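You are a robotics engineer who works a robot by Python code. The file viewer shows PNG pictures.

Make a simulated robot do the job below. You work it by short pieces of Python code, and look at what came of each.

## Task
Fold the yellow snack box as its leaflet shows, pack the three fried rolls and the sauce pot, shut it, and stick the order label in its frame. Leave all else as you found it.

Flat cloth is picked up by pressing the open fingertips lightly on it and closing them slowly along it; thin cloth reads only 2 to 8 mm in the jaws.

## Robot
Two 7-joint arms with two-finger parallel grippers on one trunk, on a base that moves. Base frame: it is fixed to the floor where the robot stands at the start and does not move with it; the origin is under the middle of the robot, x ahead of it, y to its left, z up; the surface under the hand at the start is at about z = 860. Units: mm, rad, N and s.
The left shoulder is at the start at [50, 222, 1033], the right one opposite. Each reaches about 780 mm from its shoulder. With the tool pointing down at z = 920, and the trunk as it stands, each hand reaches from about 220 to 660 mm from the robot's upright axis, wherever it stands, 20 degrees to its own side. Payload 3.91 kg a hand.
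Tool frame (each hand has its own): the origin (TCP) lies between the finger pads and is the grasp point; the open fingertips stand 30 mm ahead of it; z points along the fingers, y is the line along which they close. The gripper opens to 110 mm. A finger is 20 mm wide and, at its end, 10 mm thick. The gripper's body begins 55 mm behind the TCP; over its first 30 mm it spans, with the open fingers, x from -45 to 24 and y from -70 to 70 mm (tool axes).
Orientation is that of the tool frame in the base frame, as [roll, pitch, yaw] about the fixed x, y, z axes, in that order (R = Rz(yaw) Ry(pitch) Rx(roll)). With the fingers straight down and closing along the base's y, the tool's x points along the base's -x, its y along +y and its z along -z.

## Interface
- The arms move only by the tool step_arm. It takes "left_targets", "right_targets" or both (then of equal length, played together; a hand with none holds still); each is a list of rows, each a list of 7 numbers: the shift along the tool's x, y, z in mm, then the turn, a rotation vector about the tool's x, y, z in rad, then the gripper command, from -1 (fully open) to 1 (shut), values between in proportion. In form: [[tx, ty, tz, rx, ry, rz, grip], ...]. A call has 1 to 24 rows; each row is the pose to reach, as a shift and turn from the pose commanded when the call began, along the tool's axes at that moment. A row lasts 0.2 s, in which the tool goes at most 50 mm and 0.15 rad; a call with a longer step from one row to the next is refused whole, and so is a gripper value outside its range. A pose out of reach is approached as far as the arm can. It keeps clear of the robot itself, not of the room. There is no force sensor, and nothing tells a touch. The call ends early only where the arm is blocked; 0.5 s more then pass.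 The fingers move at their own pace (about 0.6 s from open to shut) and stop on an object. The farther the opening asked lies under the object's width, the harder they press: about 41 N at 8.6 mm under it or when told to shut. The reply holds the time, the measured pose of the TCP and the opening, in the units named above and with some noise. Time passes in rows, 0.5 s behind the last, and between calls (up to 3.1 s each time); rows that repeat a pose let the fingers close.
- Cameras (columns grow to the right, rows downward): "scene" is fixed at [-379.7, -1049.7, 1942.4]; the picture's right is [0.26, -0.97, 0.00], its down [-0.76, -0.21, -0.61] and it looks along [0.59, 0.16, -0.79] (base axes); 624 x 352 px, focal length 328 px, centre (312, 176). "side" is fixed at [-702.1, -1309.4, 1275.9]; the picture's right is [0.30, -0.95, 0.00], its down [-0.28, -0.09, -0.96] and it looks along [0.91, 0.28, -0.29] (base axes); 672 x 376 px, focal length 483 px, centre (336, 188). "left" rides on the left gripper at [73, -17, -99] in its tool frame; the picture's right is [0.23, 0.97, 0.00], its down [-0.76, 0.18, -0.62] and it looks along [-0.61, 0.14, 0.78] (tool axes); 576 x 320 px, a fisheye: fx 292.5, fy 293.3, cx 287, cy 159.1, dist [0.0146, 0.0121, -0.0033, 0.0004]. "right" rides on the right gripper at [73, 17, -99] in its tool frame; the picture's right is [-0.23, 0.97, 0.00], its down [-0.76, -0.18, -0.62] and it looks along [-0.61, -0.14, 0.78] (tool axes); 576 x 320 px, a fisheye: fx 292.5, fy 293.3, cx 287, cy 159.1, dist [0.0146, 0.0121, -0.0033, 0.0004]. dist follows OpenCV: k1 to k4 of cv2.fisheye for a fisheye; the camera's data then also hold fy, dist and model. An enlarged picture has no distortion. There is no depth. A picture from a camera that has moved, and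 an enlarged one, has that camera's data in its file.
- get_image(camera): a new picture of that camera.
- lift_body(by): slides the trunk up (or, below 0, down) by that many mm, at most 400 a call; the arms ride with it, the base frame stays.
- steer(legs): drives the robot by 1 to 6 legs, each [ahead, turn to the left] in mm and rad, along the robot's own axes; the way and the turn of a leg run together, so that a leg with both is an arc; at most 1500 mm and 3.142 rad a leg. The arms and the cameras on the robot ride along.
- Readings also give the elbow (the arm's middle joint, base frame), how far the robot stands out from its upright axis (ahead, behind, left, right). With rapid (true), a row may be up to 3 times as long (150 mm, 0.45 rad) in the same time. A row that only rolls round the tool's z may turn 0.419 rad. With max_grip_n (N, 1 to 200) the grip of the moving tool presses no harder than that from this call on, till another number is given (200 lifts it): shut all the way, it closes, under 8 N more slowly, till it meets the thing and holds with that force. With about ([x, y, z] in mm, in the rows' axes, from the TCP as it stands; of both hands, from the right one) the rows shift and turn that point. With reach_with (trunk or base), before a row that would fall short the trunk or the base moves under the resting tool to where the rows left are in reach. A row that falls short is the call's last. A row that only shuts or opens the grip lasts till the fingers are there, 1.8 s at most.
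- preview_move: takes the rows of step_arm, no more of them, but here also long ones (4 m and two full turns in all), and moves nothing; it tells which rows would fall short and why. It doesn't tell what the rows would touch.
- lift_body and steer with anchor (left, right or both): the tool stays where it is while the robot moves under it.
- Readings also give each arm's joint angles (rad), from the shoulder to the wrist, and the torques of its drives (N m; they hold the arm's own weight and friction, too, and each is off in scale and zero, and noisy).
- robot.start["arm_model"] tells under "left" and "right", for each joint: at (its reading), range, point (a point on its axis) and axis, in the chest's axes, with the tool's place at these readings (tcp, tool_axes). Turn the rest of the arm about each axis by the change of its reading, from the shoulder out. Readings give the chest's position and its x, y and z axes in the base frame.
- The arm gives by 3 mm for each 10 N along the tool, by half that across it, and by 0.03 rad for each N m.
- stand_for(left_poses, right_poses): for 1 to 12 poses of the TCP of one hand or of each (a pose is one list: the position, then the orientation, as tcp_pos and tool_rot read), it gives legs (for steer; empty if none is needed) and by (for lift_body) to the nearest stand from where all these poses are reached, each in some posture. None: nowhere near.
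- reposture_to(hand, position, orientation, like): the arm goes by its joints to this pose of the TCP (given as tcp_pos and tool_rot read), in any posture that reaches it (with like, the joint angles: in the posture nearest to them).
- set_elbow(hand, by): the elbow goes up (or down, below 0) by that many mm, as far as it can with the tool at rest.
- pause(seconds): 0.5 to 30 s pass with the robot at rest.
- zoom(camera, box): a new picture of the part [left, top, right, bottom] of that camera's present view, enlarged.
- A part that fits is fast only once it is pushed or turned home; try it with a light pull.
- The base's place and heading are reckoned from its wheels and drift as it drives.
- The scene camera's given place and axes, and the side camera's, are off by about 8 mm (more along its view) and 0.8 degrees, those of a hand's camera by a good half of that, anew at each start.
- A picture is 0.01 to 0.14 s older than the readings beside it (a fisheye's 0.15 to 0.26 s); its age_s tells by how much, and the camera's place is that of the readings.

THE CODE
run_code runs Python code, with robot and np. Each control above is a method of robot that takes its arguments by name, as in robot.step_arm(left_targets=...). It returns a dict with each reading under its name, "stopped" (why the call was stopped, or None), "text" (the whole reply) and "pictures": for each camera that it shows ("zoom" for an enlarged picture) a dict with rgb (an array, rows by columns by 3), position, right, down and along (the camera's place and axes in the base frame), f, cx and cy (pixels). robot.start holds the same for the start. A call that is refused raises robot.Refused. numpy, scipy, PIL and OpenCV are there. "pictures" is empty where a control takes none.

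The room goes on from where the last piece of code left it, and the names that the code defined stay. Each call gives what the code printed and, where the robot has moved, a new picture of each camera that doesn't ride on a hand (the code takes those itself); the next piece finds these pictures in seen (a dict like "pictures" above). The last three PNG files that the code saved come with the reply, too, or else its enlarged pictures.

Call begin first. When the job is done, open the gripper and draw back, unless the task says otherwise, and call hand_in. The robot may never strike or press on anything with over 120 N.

Request:
begin()

```text
The code runs in /workdir/runs/start0.
time: 0.0
left_tcp_pos: [401.9, -37.4, 1140.7]
left_tool_rot: [-3.141, 0.001, 3.141]
left_finger_gap: 110.5
left_joint angles: [2.154, -0.017, -1.358, 1.033, -1.127, 2.011, -1.925]
left_joint torques: [8.85, 4.33, 2.78, -2.5, -0.06, -0.01, 0.08]
left_elbow: [292.7, 193.6, 1202.7]
right_tcp_pos: [289.0, -363.7, 1101.7]
right_tool_rot: [3.14, 0.0, 3.141]
right_finger_gap: 110.1
right_joint angles: [0.117, 2.058, 0.469, 1.868, -0.89, 1.922, -2.628]
right_joint torques: [4.04, 7.01, 2.76, -2.34, 0.01, 0.05, -0.11]
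right_elbow: [51.7, -482.9, 1181.6]
trunk travel left (down, up): [-275.0, 207.0]
robot x, y, heading: [-1.3, 2.2, -0.002]
stands out: [447.0, 293.0, 293.0, 553.0]
chest position: [-0.4, 0.3, 1033.7]
chest axes: [[1.0, 0.0, 0.0], [0.0, 1.0, 0.0], [0.0, 0.0, 1.0]]
at 0 s; pictures: scene, side
```

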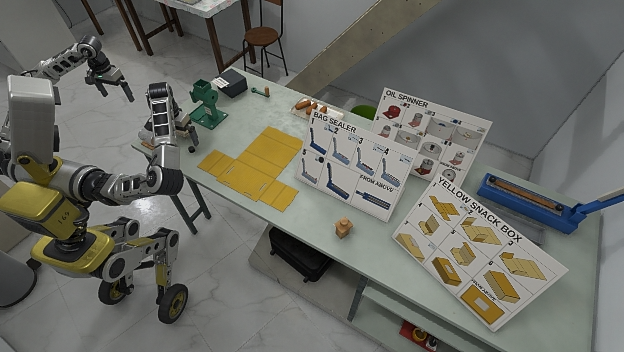

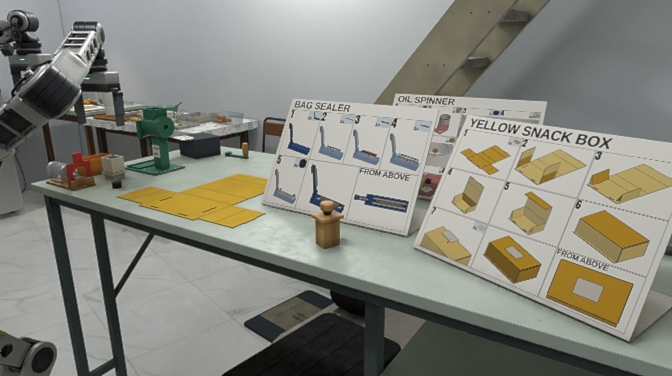

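```python
from PIL import Image
import cv2
def sv(p,name,scale=1):
    a=p['rgb'] if isinstance(p,dict) else p
    im=Image.fromarray(np.asarray(a).astype(np.uint8))
    if scale!=1: im=im.resize((int(im.width*scale),int(im.height*scale)),Image.LANCZOS)
    im.save(name)
r=robot.zoom(camera='side',box=[410,105,672,345]); sv(r['pictures']['zoom'],'a.png')
print(r['text'])
print(r['pictures']['zoom']['rgb'].shape)
print(robot.start.keys())
print(robot.start['arm_model'])
```

```text
1.57 times; it has an f, cx and cy of its own
(376, 672, 3)
dict_keys(['stopped', 'text', 'time', 'left_tcp_pos', 'left_tool_rot', 'left_finger_gap', 'left_joint angles', 'left_joint torques', 'left_elbow', 'right_tcp_pos', 'right_tool_rot', 'right_finger_gap', 'right_joint angles', 'right_joint torques', 'right_elbow', 'trunk travel left (down, up)', 'robot x, y, heading', 'stands out', 'chest position', 'chest axes', 'pictures', 'arm_model'])
{'left': {'at': [2.15443, -0.0178, -1.35752, 1.03376, -1.12766, 2.00992, -1.92492], 'range': [[-1.15192, 2.96706], [-0.40143, 2.56563], [-2.56563, 2.56563], [0.03491, 2.51327], [-2.86234, 2.86234], [-2.00713, 2.00713], [-3.00197, 3.00197]], 'point': [[50.0, 157.8, 0.0], [50.0, 222.2, 0.0], [124.5, 220.6, 49.2], [295.7, 197.4, 167.3], [340.3, 128.8, 214.3], [401.8, -37.4, 297.6], [401.8, -37.4, 242.6]], 'axis': [[0.0, -1.0, 0.0], [-0.5511, 0.0, 0.8344], [-0.8343, 0.0179, -0.551], [0.5355, -0.2116, -0.8176], [-0.3141, 0.8488, -0.4254], [0.9379, 0.347, 0.0], [0.0, 0.0002, 1.0]], 'slides': [False, False, False, False, False, False, False], 'tcp': [401.8, -37.4, 107.6], 'tool_axes': [[-1.0, -0.0003, 0.0], [-0.0003, 1.0, -0.0002], [0.0, -0.0002, -1.0]]}, 'right': {'at': [0.11641, 2.05705, 0.46984, 1.86733, -0.89099, 1.92161, -2.62881], 'range': [[-1.15192, 2.96706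], [-0.40143, 2.56563], [-2.56563, 2.56563], [0.03491, 2.51327], [-2.86234, 2.86234], [-2.00713, 2.00713], [-3.00197, 3.00197]], 'point': [[50.0, -157.8, 0.0], [50.0, -222.2, 0.0], [45.2, -301.2, 41.4], [50.6, -481.1, 148.1], [129.9, -454.3, 191.6], [290.2, -364.1, 258.9], [290.2, -364.1, 203.9]], 'axis': [[0.0, -1.0, 0.0], [-0.9932, 0.0, -0.1162], [-0.0543, -0.8841, 0.4641], [-0.5412, 0.4166, 0.7304], [0.8184, 0.4606, 0.3436], [-0.4906, 0.8714, 0.0002], [-0.0001, 0.0001, -1.0]], 'slides': [False, False, False, False, False, False, False], 'tcp': [290.2, -364.1, 68.9], 'tool_axes': [[-1.0, 0.0, 0.0001], [0.0, 1.0, 0.0001], [-0.0001, 0.0001, -1.0]]}}
at 0 s; pictures: a.png
```

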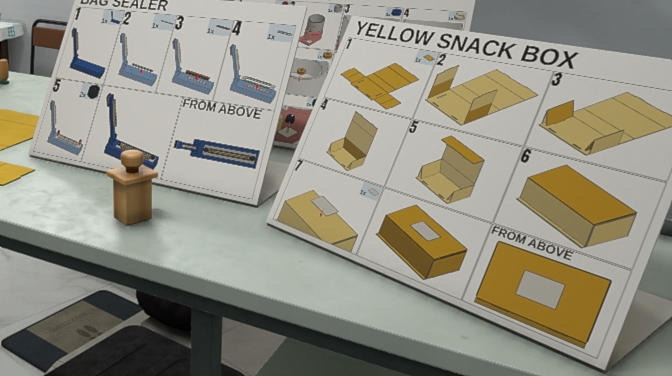

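```python
def zm(cam,box):
    r=robot.zoom(camera=cam,box=box); return r['pictures']['zoom']
a=[zm('side',[450,135,530,180]),zm('side',[510,138,590,190]),zm('side',[580,148,672,205]),
zm('side',[430,170,515,220]),zm('side',[495,185,580,240]),zm('side',[565,200,665,270])]
im=np.vstack([np.hstack([a[0]['rgb'],a[1]['rgb']]),np.hstack([a[2]['rgb'],a[3]['rgb']]),np.hstack([a[4]['rgb'],a[5]['rgb']])])
sv(im,'a.png')
a=[zm('side',[410,210,500,270]),zm('side',[470,225,560,290]),zm('side',[535,245,650,335]),zm('side',[100,165,290,240])]
im=np.vstack([np.hstack([a[0]['rgb'],a[1]['rgb']]),np.hstack([a[2]['rgb'],a[3]['rgb']])])
sv(im,'b.png')
```

```text
at 0 s; pictures: a.png, b.png
```

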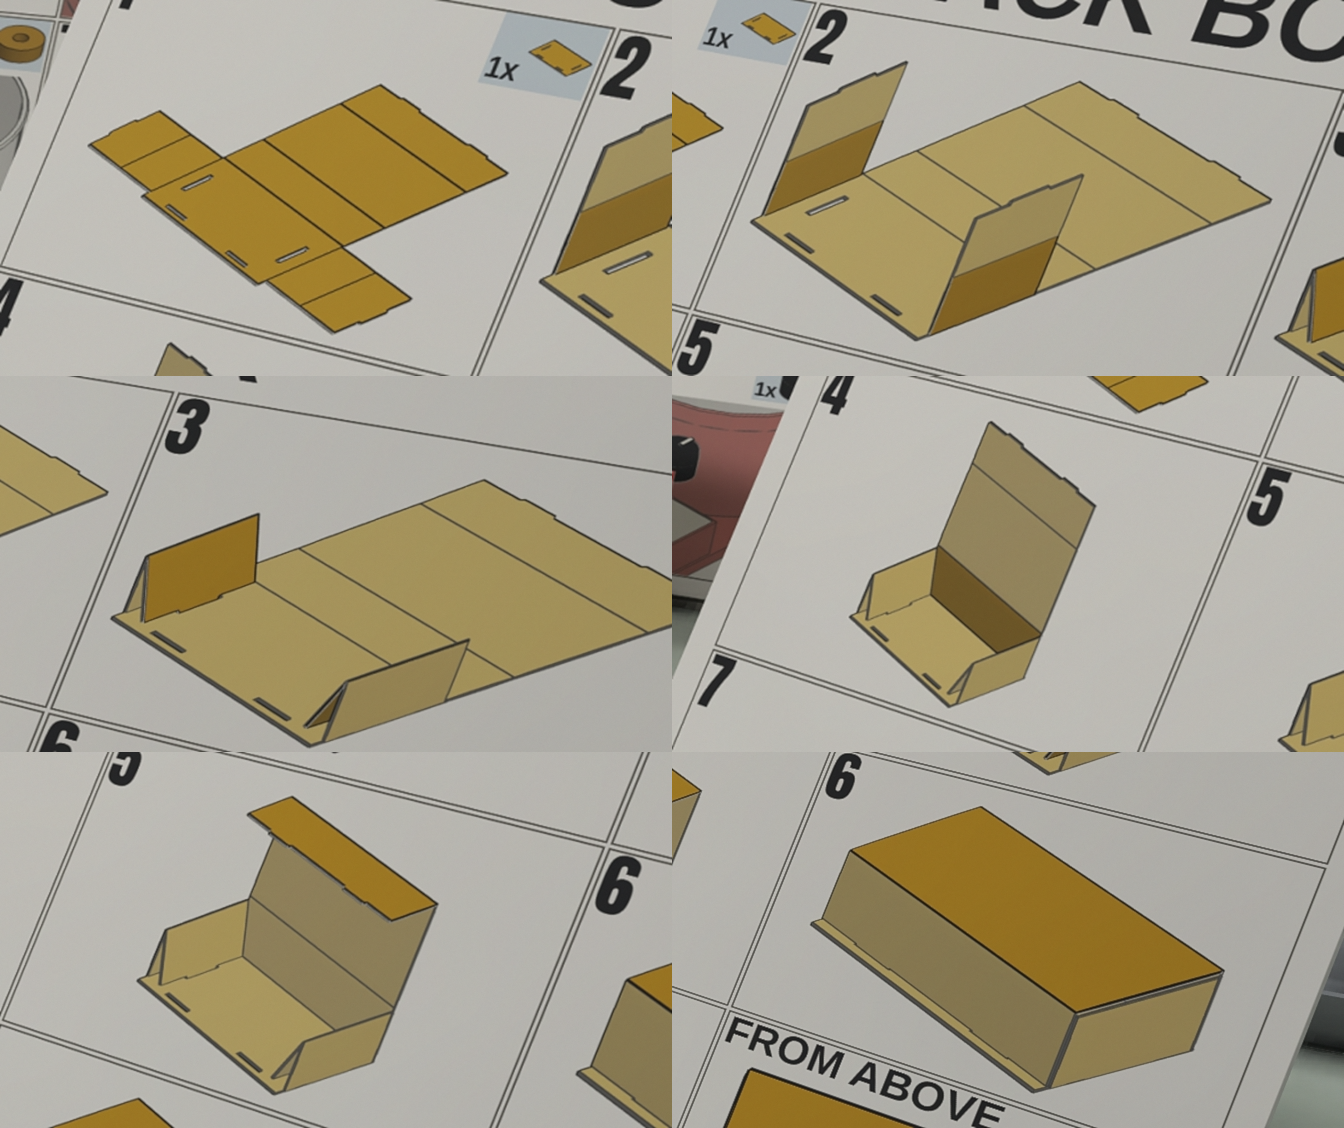

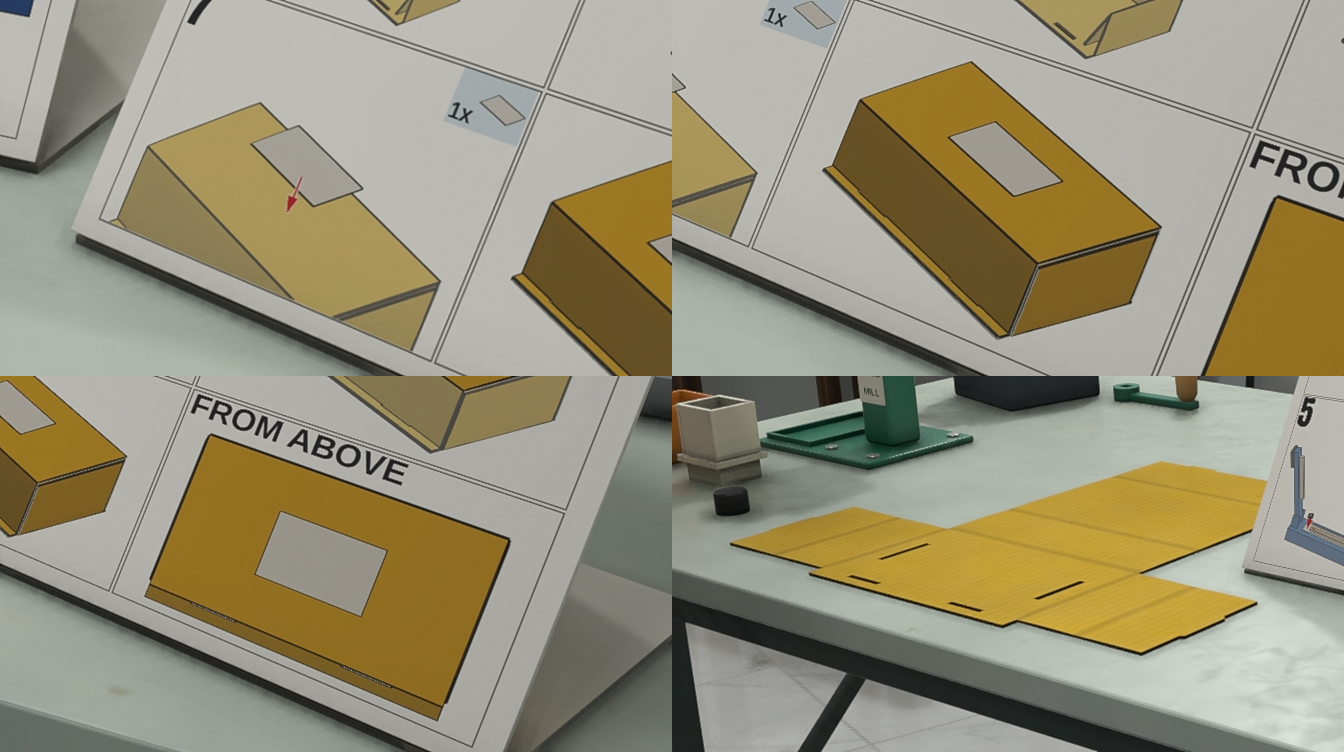

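```python
a=[zm('scene',[185,115,315,215]),zm('scene',[130,55,290,160]),zm('scene',[270,85,390,150]),zm('side',[30,100,260,200])]
im=np.vstack([np.hstack([a[0]['rgb'],a[1]['rgb']])])
sv(im,'a.png'); sv(a[2],'b.png',2); sv(a[3],'c.png',2)
print(a[0].keys(), {k:v for k,v in a[0].items() if k!='rgb'})
```

```text
dict_keys(['position', 'right', 'down', 'along', 'f', 'cx', 'cy', 'age_s', 'rgb']) {'position': array([ -379.7, -1049.7,  1942.4]), 'right': array([ 0.2617, -0.9651,  0.    ]), 'down': array([-0.7648, -0.2074, -0.61  ]), 'along': array([ 0.5888,  0.1596, -0.7924]), 'f': 1156.3, 'cx': 530.2, 'cy': 214.7, 'age_s': 0.05}
at 0 s; pictures: a.png, b.png, c.png
```

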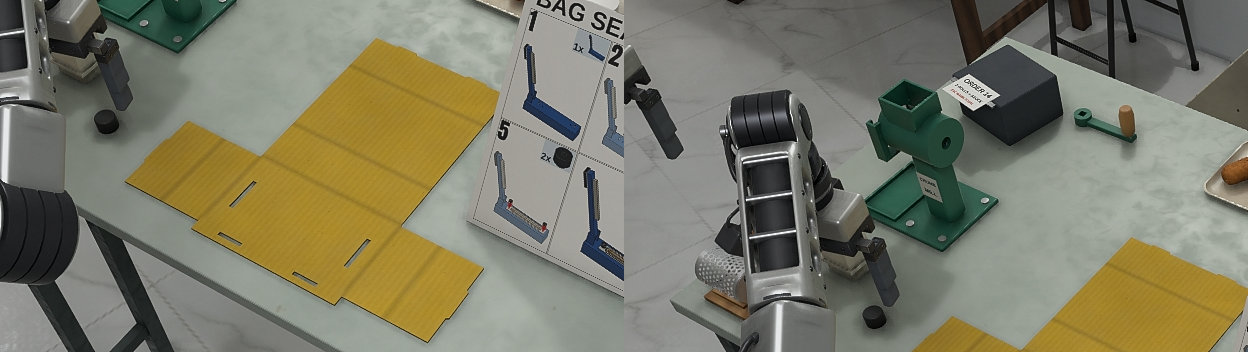

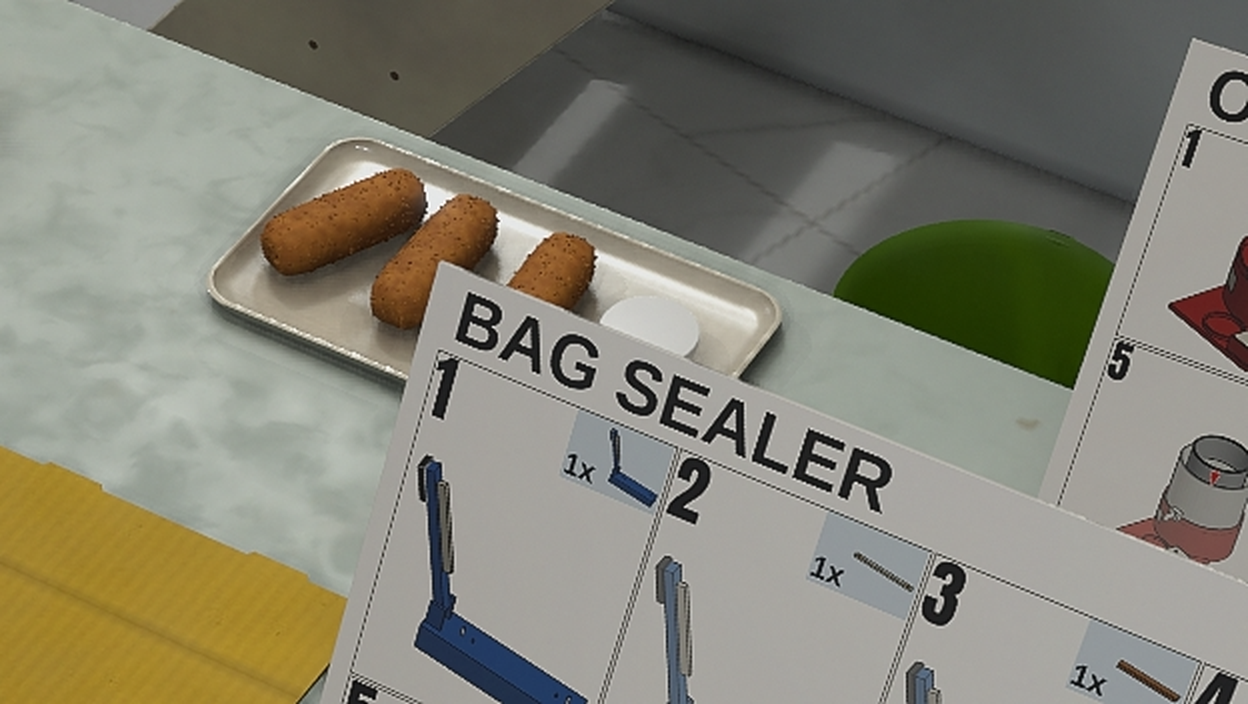

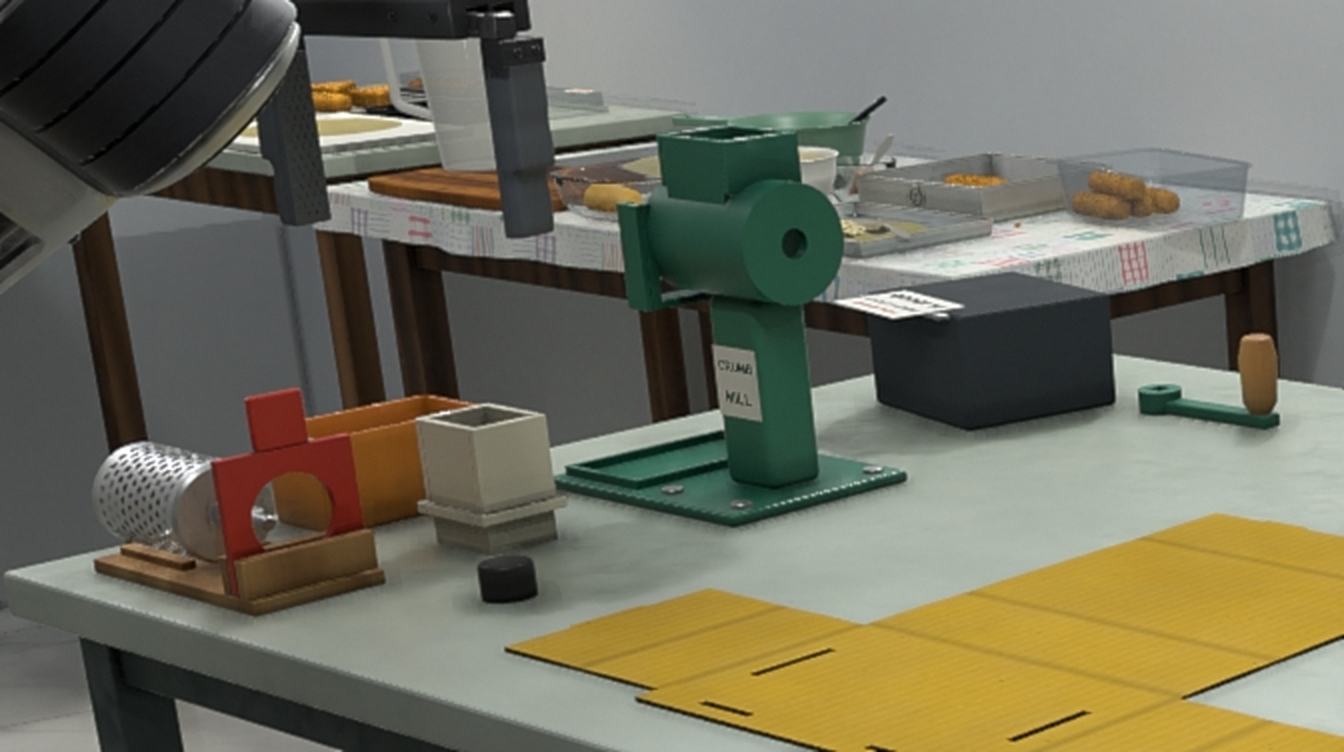

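```python
L=robot.get_image(camera='left'); R=robot.get_image(camera='right')
sv(L['pictures']['left'],'a.png',2); sv(R['pictures']['right'],'b.png',2)
print({k:v for k,v in R['pictures']['right'].items() if k!='rgb'}); print(R.keys())
```

```text
{'position': array([ 217.7, -347.5, 1200. ]), 'right': array([ 2.278e-01,  9.738e-01, -1.000e-04]), 'down': array([ 0.7614, -0.178 ,  0.6234]), 'along': array([ 0.607 , -0.1421, -0.7819]), 'f': 292.5, 'cx': 287.0, 'cy': 159.1, 'fy': 293.3, 'dist': array([ 0.0146,  0.0121, -0.0033,  0.0004]), 'model': 'fisheye', 'age_s': 0.223}
dict_keys(['stopped', 'text', 'taken', 'pictures'])
at 0 s; pictures: a.png, b.png
```

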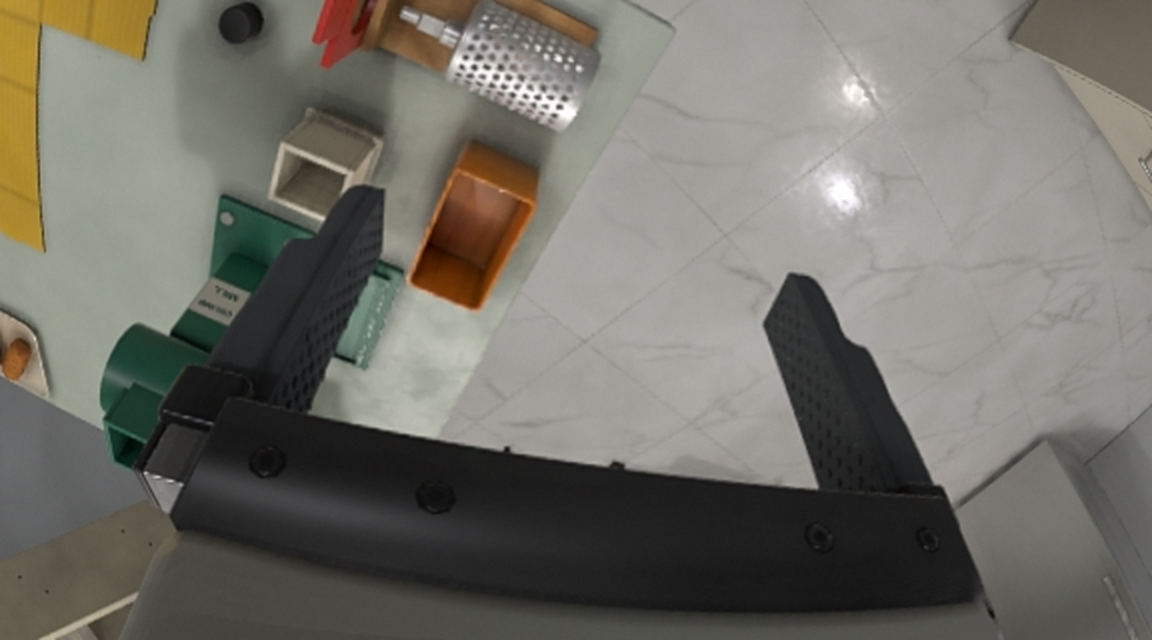

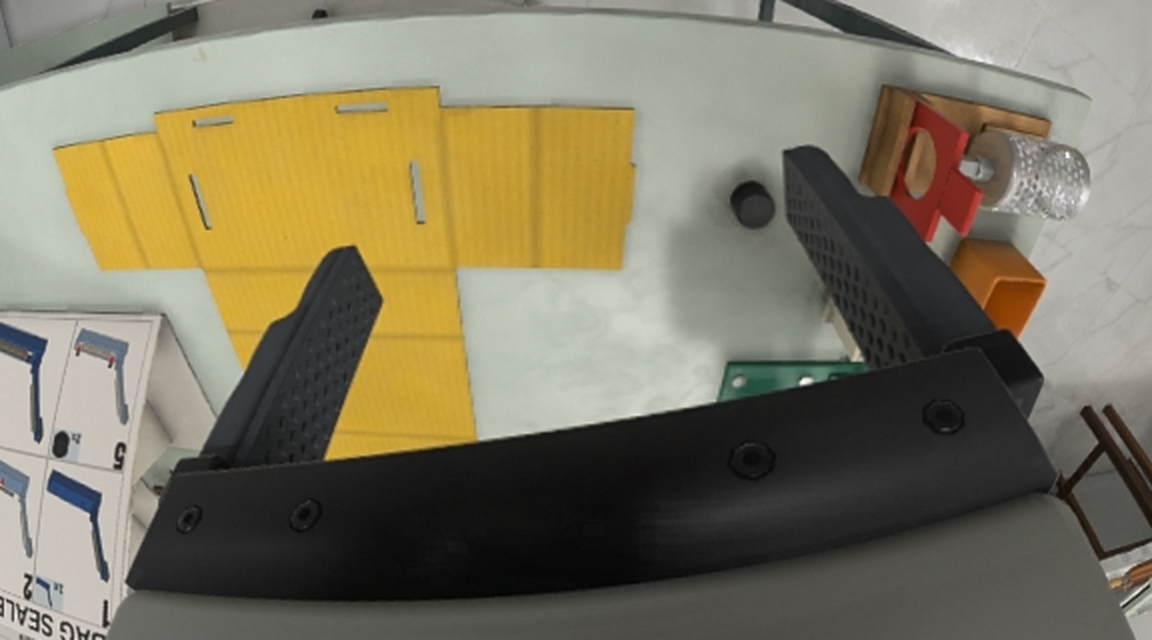

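```python
from scipy.spatial.transform import Rotation as Rot
np.set_printoptions(precision=1,suppress=True,linewidth=200)
def ray(p,u,v):
    fy=p.get('fy',p['f'])
    x=(u-p['cx'])/p['f']; y=(v-p['cy'])/fy
    if p.get('model')=='fisheye':
        q=cv2.fisheye.undistortPoints(np.array([[[u,v]]],float),np.array([[p['f'],0,p['cx']],[0,fy,p['cy']],[0,0,1]]),np.array(p['dist'],float))[0,0]
        x,y=q
    d=x*np.array(p['right'])+y*np.array(p['down'])+np.array(p['along'])
    return np.array(p['position'],float),d/np.linalg.norm(d)
def hit(p,u,v,z=860):
    o,d=ray(p,u,v); return o+d*(z-o[2])/d[2]
def proj(p,P):
    P=np.atleast_2d(np.array(P,float))-p['position']
    c=np.stack([P@p['right'],P@p['down'],P@p['along']],1)
    if p.get('model')=='fisheye':
        r=np.hypot(c[:,0],c[:,1]); th=np.arctan2(r,c[:,2]); k=p['dist']
        td=th*(1+k[0]*th**2+k[1]*th**4+k[2]*th**6+k[3]*th**8)
        s=td/np.maximum(r,1e-9)
        return np.stack([p['cx']+p['f']*c[:,0]*s,p['cy']+p['fy']*c[:,1]*s],1)
    return np.stack([p['cx']+p['f']*c[:,0]/c[:,2],p['cy']+p['f']*c[:,1]/c[:,2]],1)
def tri(*obs):
    A=np.zeros((3,3));b=np.zeros(3);rs=[]
    for p,u,v in obs:
        o,d=ray(p,u,v);M=np.eye(3)-np.outer(d,d);A+=M;b+=M@o;rs.append((o,M))
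    X=np.linalg.solve(A,b)
    return X,[round(float(np.linalg.norm(M@(X-o))),1) for o,M in rs]
def ortho(p,x0,x1,y0,y1,z=860,s=2,grid=50):
    # top view: up = +x, left = +y
    xs=np.arange(x1,x0,-1/s); ys=np.arange(y1,y0,-1/s)
    Y,X=np.meshgrid(ys,xs)
    uv=proj(p,np.stack([X.ravel(),Y.ravel(),np.full(X.size,z)],1)).astype(np.float32)
    im=cv2.remap(np.ascontiguousarray(p['rgb']),uv[:,0].reshape(X.shape),uv[:,1].reshape(X.shape),cv2.INTER_CUBIC)
    if grid:
        ov=im.copy()
        for x in np.arange(np.ceil(x0/grid)*grid,x1,grid):
            r=int(round((x1-x)*s)); cv2.line(ov,(0,r),(im.shape[1],r),(0,0,255),1)
        for y in np.arange(np.ceil(y0/grid)*grid,y1,grid):
            c=int(round((y1-y)*s)); cv2.line(ov,(c,0),(c,im.shape[0]),(0,0,255),1)
        im=cv2.addWeighted(ov,0.35,im,0.65,0)
        for x in np.arange(np.ceil(x0/grid)*grid,x1,grid):
            cv2.putText(im,str(int(x)),(2,int((x1-x)*s)-2),0,0.4,(255,0,0),1)
        for y in np.arange(np.ceil(y0/grid)*grid,y1,grid):
            cv2.putText(im,str(int(y)),(int((y1-y)*s)+2,12),0,0.4,(255,0,0),1)
    return im
sc=zm('scene',[130,55,420,230])
sv(ortho(sc,150,950,-1200,50,s=1.1),'a.png')
sv(ortho(R['pictures']['right'],180,700,-850,-150,s=1.8),'b.png')
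```

```text
at 0 s; pictures: a.png, b.png
```

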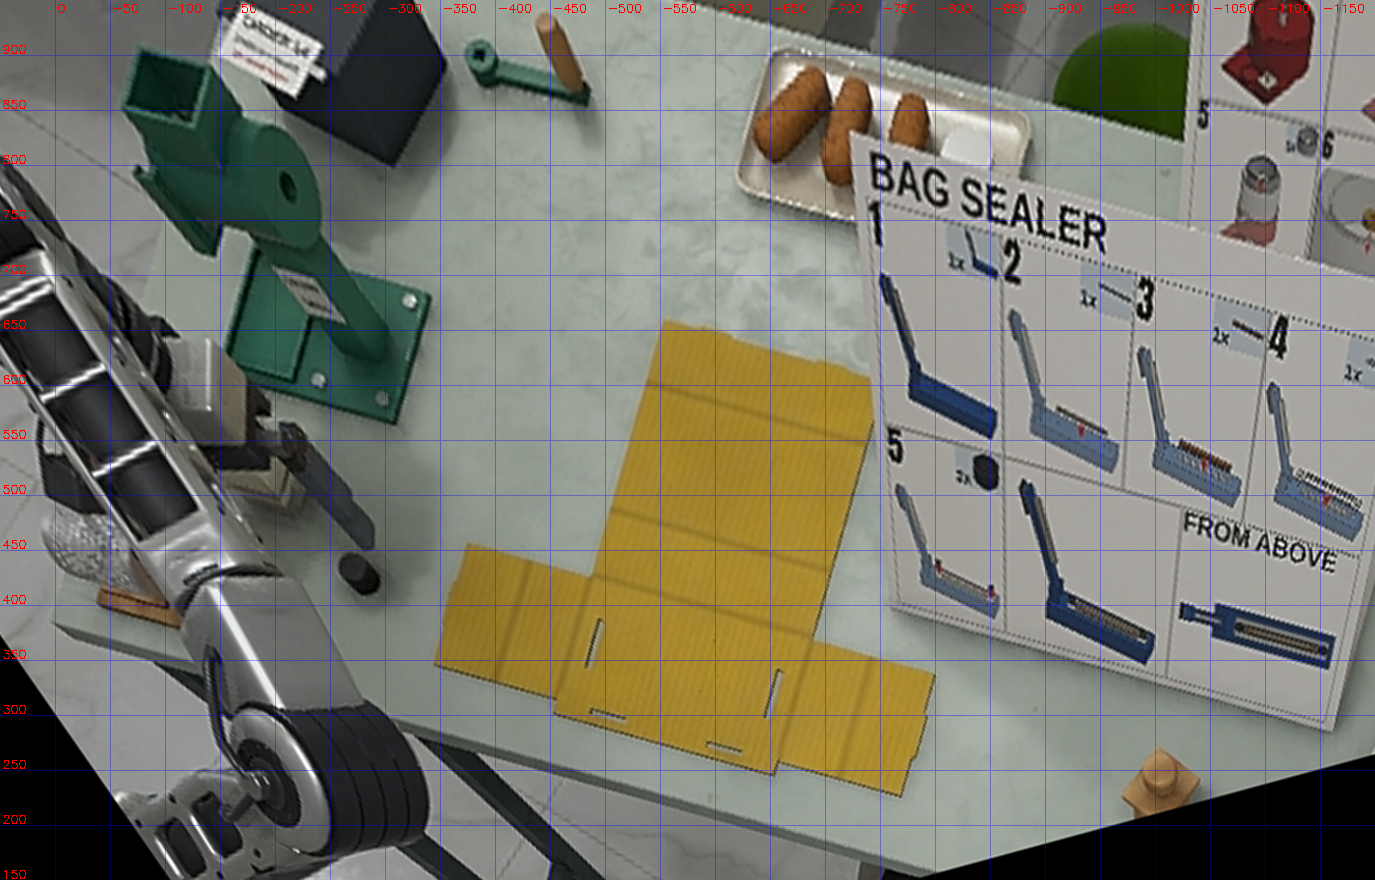

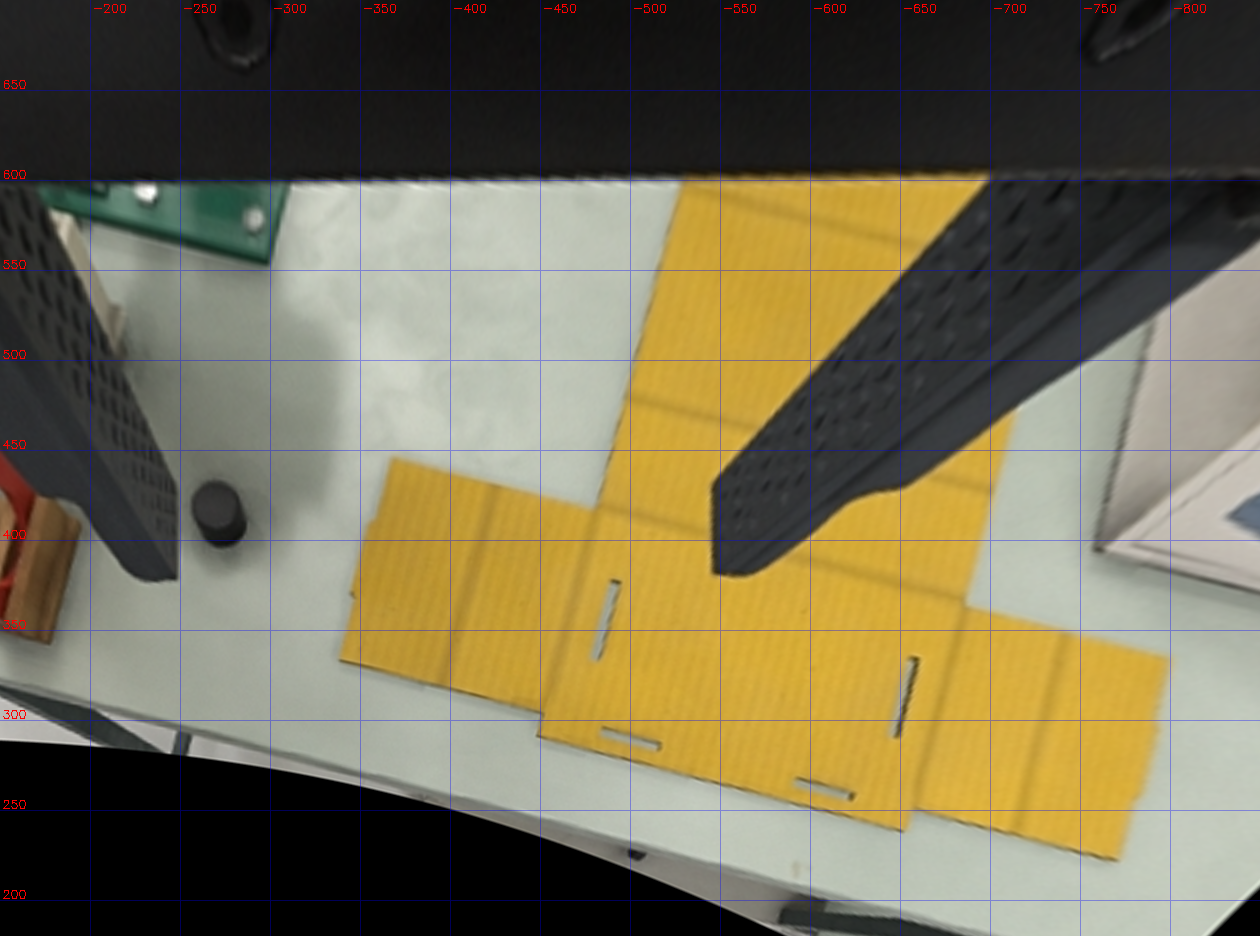

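```python
a=[zm('scene',[200,60,275,102]),zm('side',[170,125,245,167]),zm('scene',[20,150,380,352]),zm('side',[0,170,370,376])]
sv(np.hstack([a[0]['rgb'],a[1]['rgb'][:352]]),'a.png')
sv(a[2],'b.png',2); sv(a[3],'c.png',2)
```

```text
at 0 s; pictures: a.png, b.png, c.png
```

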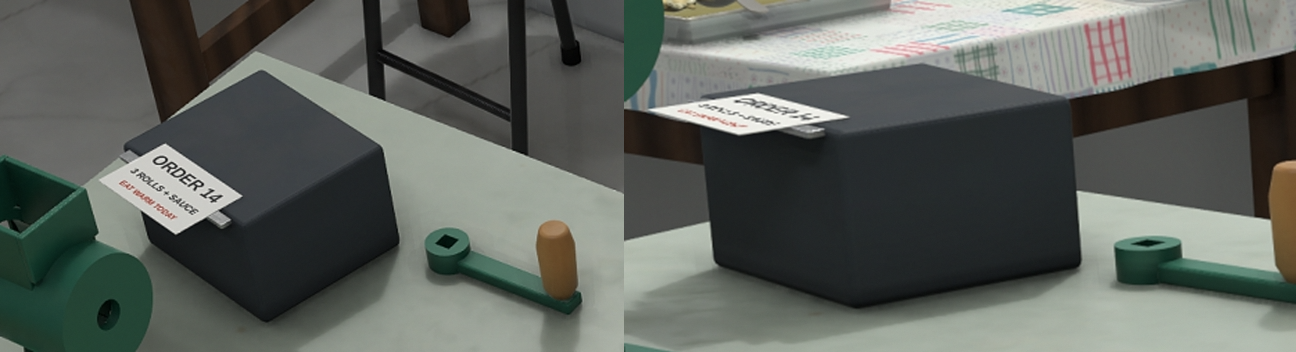

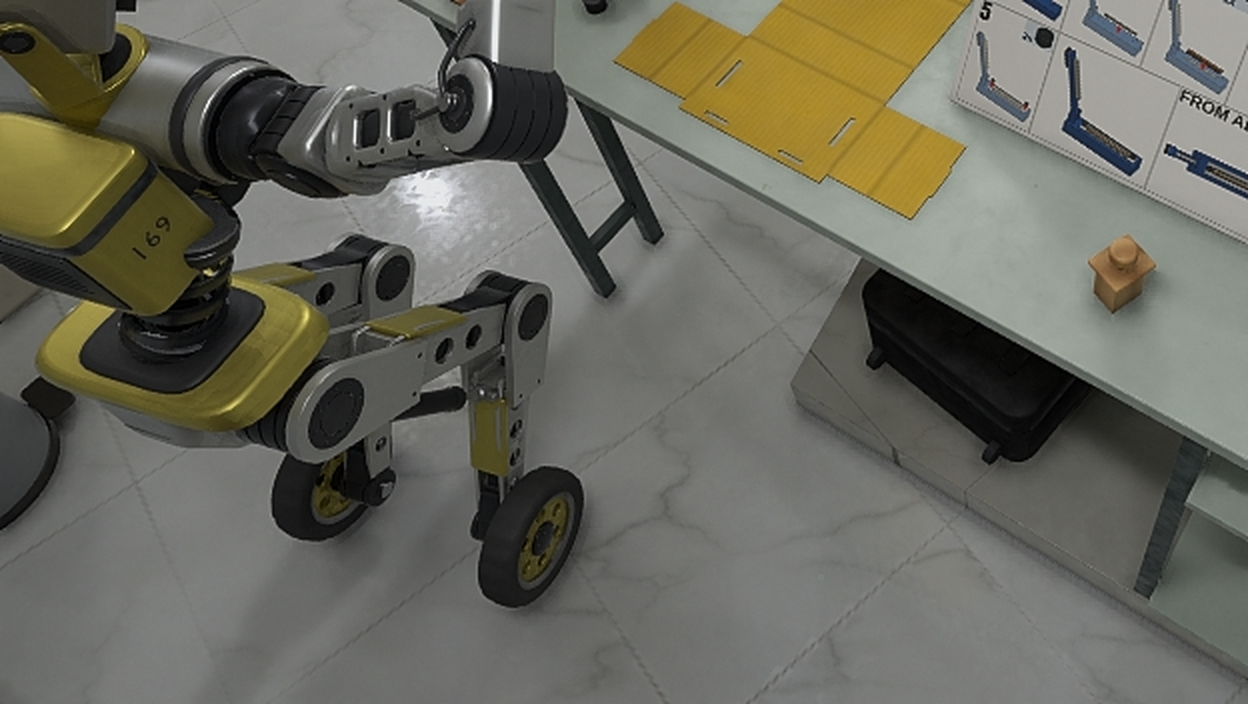

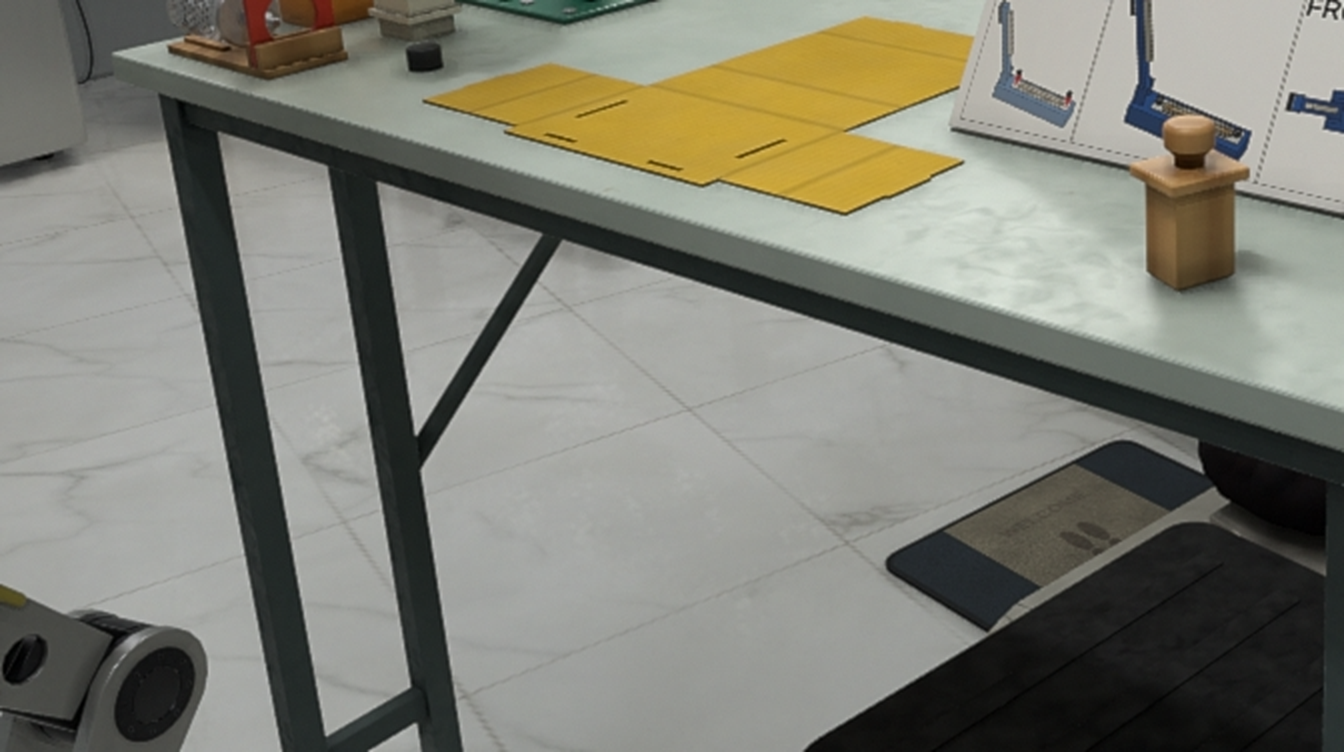

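```python
S=robot.get_image(camera='scene')['pictures']['scene']; D=robot.get_image(camera='side')['pictures']['side']
sv(ortho(S,-700,1200,-1600,600,z=0,s=0.55,grid=100),'a.png')
# triangulate a few points
def zz(p,box):  # helper
    return p
print('bag sealer top-left',tri((S,312,110.5),(D,293,99)))
print('bag sealer bottom-left',tri((S,294,177),(D,262,204)))
print('bag sealer top-right',tri((S,418,152),(D,446,112)))
print('label',tri((a[0],178,190),(a[1],118,114)))
print('label corners',tri((a[0],166,143),(a[1],100,92)),tri((a[0],242,196),(a[1],224,116)),tri((a[0],177,234),(a[1],140,135)),tri((a[0],101,180),(a[1],26,109)))
print('mill top',tri((S,201,85),(D,155,108)))
print('crank top',tri((a[0],553,226),(a[1],668,165)))
print(hit(S,132,145),hit(S,246,70),hit(S,500,342))
```

```text
bag sealer top-left (array([ 518.5, -806.8, 1130. ]), [0.6, 0.6])
bag sealer bottom-left (array([ 394.8, -762.7,  867. ]), [0.3, 0.3])
bag sealer top-right (array([  425.1, -1210.3,  1121.2]), [10.5, 10.5])
label (array([ 801. , -261.6,  942.5]), [6.9, 6.9])
label corners (array([ 836.2, -233.9,  944.4]), [10.9, 10.9]) (array([ 808. , -302.8,  942.4]), [3.6, 3.6]) (array([ 771. , -282.5,  939.7]), [0.9, 0.9]) (array([ 800.7, -214.7,  941.6]), [4.3, 4.3])
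mill top (array([ 610.8, -293.1, 1074.9]), [0.9, 0.9])
crank top (array([ 851.4, -479.7,  924.4]), [3.3, 3.3])
[382.7  -6.8 860. ] [1043.4 -285.6  860. ] [  -33.4 -1539.    860. ]
at 0 s; pictures: a.png
```

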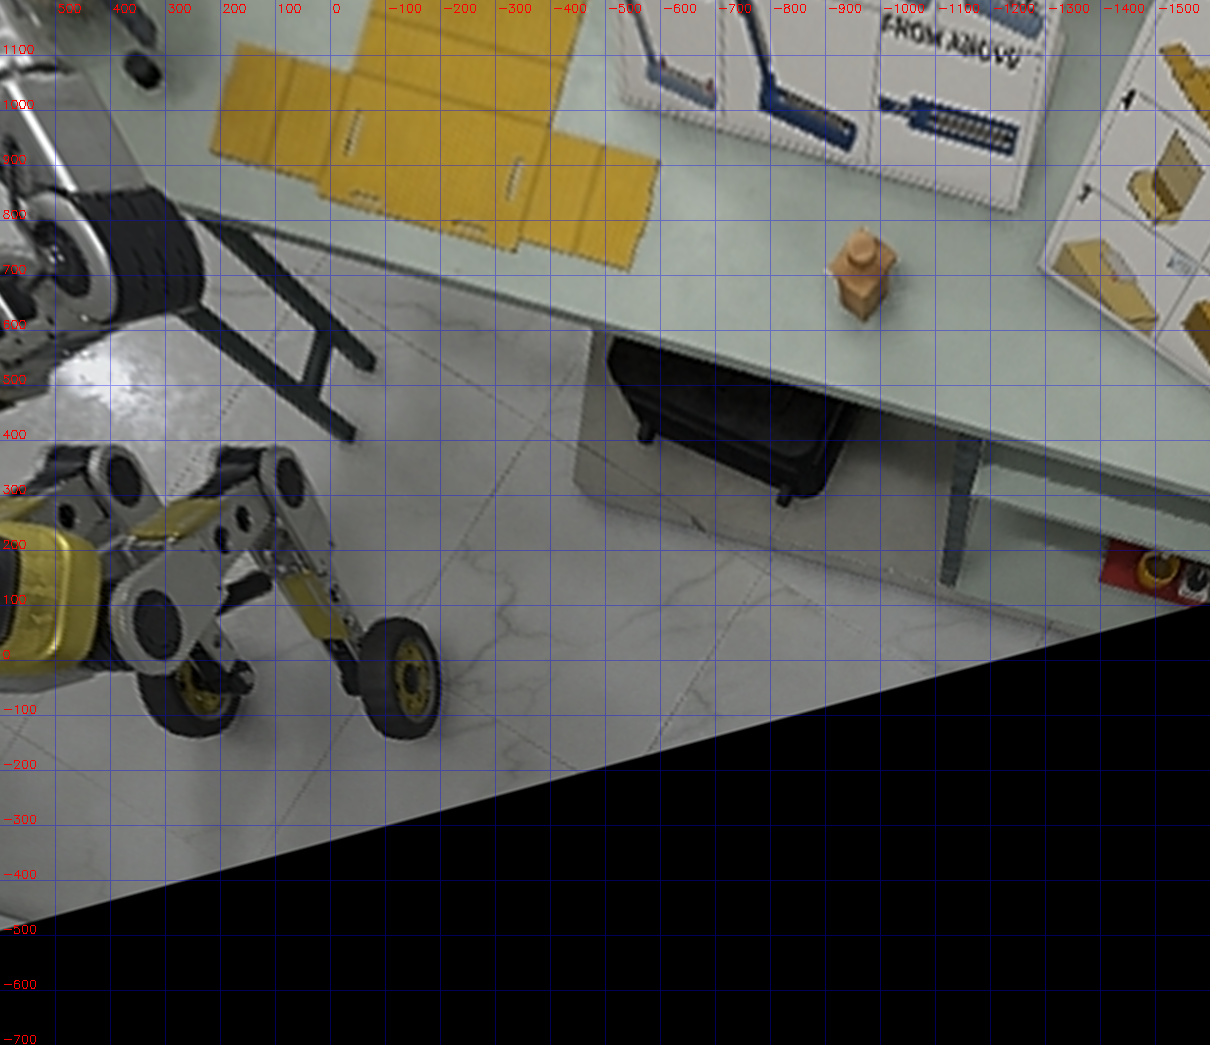

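```python
from scipy.spatial.transform import Slerp
from scipy.optimize import least_squares
ST={'r':robot.start}
def Rm(rpy): return Rot.from_euler('xyz',rpy).as_matrix()
def rpy(R): return Rot.from_matrix(R).as_euler('xyz')
def meas(h,r=None):
    r=r or ST['r']; return np.array(r[h+'_tcp_pos'],float),Rm(r[h+'_tool_rot'])
CMD={h:meas(h) for h in('left','right')}
GRIP={'left':-1.0,'right':-1.0}
def gap2g(mm): return float(np.clip(1-2*mm/110,-1,1))
def rd(n=1):
    rs=[robot.pause(seconds=0.5) for _ in range(n)]; ST['r']=rs[-1]; return rs
def avg(h,rs):
    return np.mean([meas(h,r)[0] for r in rs],0),Rot.from_matrix([meas(h,r)[1] for r in rs]).mean().as_matrix()
def sync(hs=('left','right'),n=3):
    rs=rd(n)
    for h in hs: CMD[h]=avg(h,rs)
def show(hs=('left','right')):
    r=ST['r']
    for h in hs:
        p,R=meas(h); e=Rot.from_matrix(R@CMD[h][1].T).as_rotvec()
        print(h,'p',p,'err',p-CMD[h][0],'rot err deg',np.degrees(e),'gap',r[h+'_finger_gap'],'q',[round(x,2) for x in r[h+'_joint angles']],'elb',np.array(r[h+'_elbow']))
    print('t',r['time'],'base',r['robot x, y, heading'],'chest z',r['chest position'][2],'out',r['stands out'],'stopped',r['stopped'])
def interp(a,b,step=30,rstep=0.12,n=None):
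    p0,R0=a;p1,R1=b;p1=np.array(p1,float)
    rv=Rot.from_matrix(R1@R0.T).as_rotvec()
    if n is None: n=max(1,int(np.ceil(max(np.linalg.norm(p1-p0)/step,np.linalg.norm(rv)/rstep))))
    return [(p0+(p1-p0)*k/n,Rot.from_rotvec(rv*k/n).as_matrix()@R0) for k in range(1,n+1)]
def rows(h,poses,grips):
    p0,R0=CMD[h]
    return [[*map(float,R0.T@(p-p0)),*map(float,Rot.from_matrix(R0.T@R).as_rotvec()),float(g)] for (p,R),g in zip(poses,grips)]
def play(paths,grips=None,**kw):
    # paths: {hand:[(p,R),..]}
    n=max(len(v) for v in paths.values()); grips=grips or {}
    paths={h:list(v)+[v[-1]]*(n-len(v)) for h,v in paths.items()}
    G={h:(list(grips[h]) if np.ndim(grips.get(h,0)) else [grips.get(h,GRIP[h])]*n) for h in paths}
    for i in range(0,n,20):
        args={h+'_targets':rows(h,paths[h][i:i+20],G[h][i:i+20]) for h in paths}
        r=robot.step_arm(**args,**kw); ST['r']=r
        for h in paths:
            CMD[h]=paths[h][i:i+20][-1]; GRIP[h]=G[h][i:i+20][-1]
        if r['stopped'] or 'short' in r['text']:
            print('STOP',r['stopped'],'|',r['text'][:600])
            for h in paths: CMD[h]=meas(h)
            raise RuntimeError('stopped')
    return r
def mv(h,p=None,R=None,g=None,step=30,rstep=0.12,**kw):
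    p=CMD[h][0] if p is None else np.array(p,float); R=CMD[h][1] if R is None else R
    return play({h:interp(CMD[h],(p,R),step,rstep)},{} if g is None else {h:g},**kw)
def grip(h,mm=None,g=None,**kw):
    return play({h:[CMD[h]]},{h:gap2g(mm) if g is None else g},**kw)
def prev(h,poses):
    r=robot.preview_move(**{h+'_targets':rows(h,poses,[GRIP[h]]*len(poses))}); return r['text']
def pic(c): return robot.get_image(camera=c)['pictures'][c]
AM=robot.start['arm_model']
def fk(h,q,full=False):
    m=AM[h];R=np.eye(3);t=np.zeros(3);pts=[]
    for i in range(7):
        a=np.array(m['axis'][i]);a=a/np.linalg.norm(a);c=np.array(m['point'][i]);pts.append(R@c+t)
        Ri=Rot.from_rotvec(a*(q[i]-m['at'][i])).as_matrix()
        t=t+R@(c-Ri@c);R=R@Ri
    out=(R@np.array(m['tcp'])+t,R@np.array(m['tool_axes']).T)
    return (*out,pts) if full else out
print(fk('right',robot.start['right_joint angles']))
print(fk('right',[0]*7,True)); print(fk('left',[0]*7,True))
r=rd(3); print(r[-1]['text']); print([x['right_tcp_pos'] for x in r],[x['right_tool_rot'] for x in r]); print(r[-1].keys())
print('bin',hit(S,35,285,0),hit(S,20,262,0))
```

```text
(array([ 289.9, -364. ,   68.9]), array([[-1.,  0., -0.],
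       [ 0.,  1., -0.],
       [ 0., -0., -1.]]))
(array([  50. , -222.1, -775.6]), array([[-1., -0.,  0.],
       [-0.,  1.,  0.],
       [-0.,  0., -1.]]), [array([  50. , -157.8,    0. ]), array([  50. , -222.2,    0. ]), array([  50. , -222.1,  -89.3]), array([  70. , -222.2, -297.6]), array([  50. , -222.2, -389.8]), array([  50. , -222.1, -585.6]), array([  50. , -222.1, -640.6])])
(array([  50. ,  222.2, -775.7]), array([[-1., -0.,  0.],
       [-0.,  1.,  0.],
       [-0.,  0., -1.]]), [array([ 50. , 157.8,   0. ]), array([ 50. , 222.2,   0. ]), array([ 50. , 222.2, -89.3]), array([  69.9,  222.2, -297.6]), array([  50. ,  222.2, -389.8]), array([  50. ,  222.2, -585.7]), array([  50. ,  222.2, -640.7])])
time: 1.5
left_tcp_pos: [401.9, -37.4, 1140.7]
left_tool_rot: [-3.141, 0.001, 3.141]
left_finger_gap: 110.5
left_joint angles: [2.154, -0.017, -1.358, 1.033, -1.127, 2.011, -1.925]
left_joint torques: [8.85, 4.26, 2.74, -2.59, -0.05, 0.03, 0.09]
left_elbow: [292.7, 193.6, 1202.7]
right_tcp_pos: [289.0, -363.7, 1101.7]
right_tool_rot: [3.14, 0.0, 3.141]
right_finger_gap: 110.1
right_joint angles: [0.117, 2.058, 0.469, 1.868, -0.89, 1.922, -2.628]
right_joint torques: [3.69, 6.93, 2.98, -2.38, 0.02, 0.05, -0.11]
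right_elbow: [51.7, -482.9, 1181.6]
trunk travel left (down, up): [-275.0, 207.0]
robot x, y, heading: [-1.3, 2.2, -0.002]
stands out: [447.0, 293.0, 293.0, 553.0]
chest position: [-0.4, 0.3, 1033.7]
chest axes: [[1.0, 0.0, 0.0], [0.0, 1.0, 0.0], [0.0, 0.0, 1.0]]
[[289.0, -363.7, 1101.7], [289.0, -363.7, 1101.7], [289.0, -363.7, 1101.7]] [[3.14, 0.0, 3.141], [3.14, 0.0, 3.141], [3.14, 0.0, 3.141]]
dict_keys(['stopped', 'text', 'time', 'left_tcp_pos', 'left_tool_rot', 'left_finger_gap', 'left_joint angles', 'left_joint torques', 'left_elbow', 'right_tcp_pos', 'right_tool_rot', 'right_finger_gap', 'right_joint angles', 'right_joint torques', 'right_elbow', 'trunk travel left (down, up)', 'robot x, y, heading', 'stands out', 'chest position', 'chest axes', 'pictures'])
bin [-156.4  716.5    0. ] [-61.5 915.3   0. ]
at 2 s; pictures: scene, side
```

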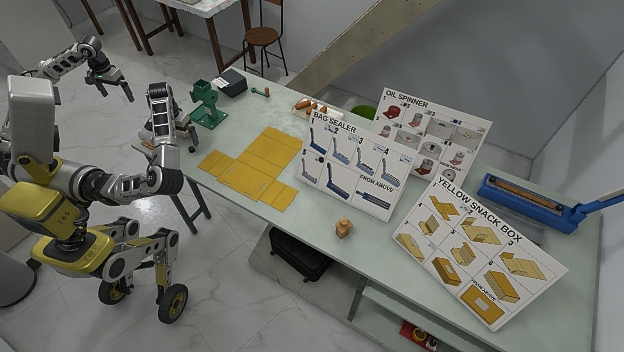

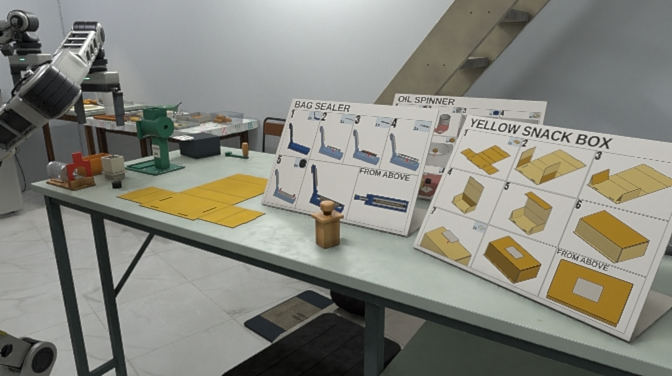

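```python
r=robot.lift_body(by=100); ST['r']=r
r=robot.steer(legs=[[0,np.radians(63.4)],[-477,0],[0,np.radians(-63.4-14.5)]]); ST['r']=r
print(r['text'])
CMD={h:meas(h) for h in('left','right')}
sv(pic('left'),'a.png',2); sv(pic('right'),'b.png',2)
```

```text
time: 12.3
left_tcp_pos: [176.9, -559.0, 1240.8]
left_tool_rot: [-3.14, 0.0, 2.893]
left_finger_gap: 110.5
left_joint angles: [2.157, -0.023, -1.358, 1.026, -1.127, 2.012, -1.929]
left_joint torques: [8.47, 4.71, 3.0, -2.36, -0.03, -0.04, 0.12]
left_elbow: [131.3, -307.1, 1298.0]
right_tcp_pos: [-11.1, -848.7, 1201.1]
right_tool_rot: [-3.141, -0.001, 2.894]
right_finger_gap: 110.1
right_joint angles: [0.117, 2.059, 0.469, 1.864, -0.89, 1.922, -2.632]
right_joint torques: [3.39, 7.35, 2.81, -2.56, 0.03, 0.07, -0.14]
right_elbow: [-270.9, -903.5, 1281.1]
trunk travel left (down, up): [-374.0, 109.0]
robot x, y, heading: [-202.3, -426.0, -0.245]
stands out: [447.0, 293.0, 293.0, 553.0]
chest position: [-202.2, -423.4, 1132.0]
chest axes: [[0.9693, -0.2458, -0.0001], [0.2458, 0.9693, -0.0002], [0.0002, 0.0002, 1.0]]
at 12 s; pictures: scene, side, a.png, b.png
```

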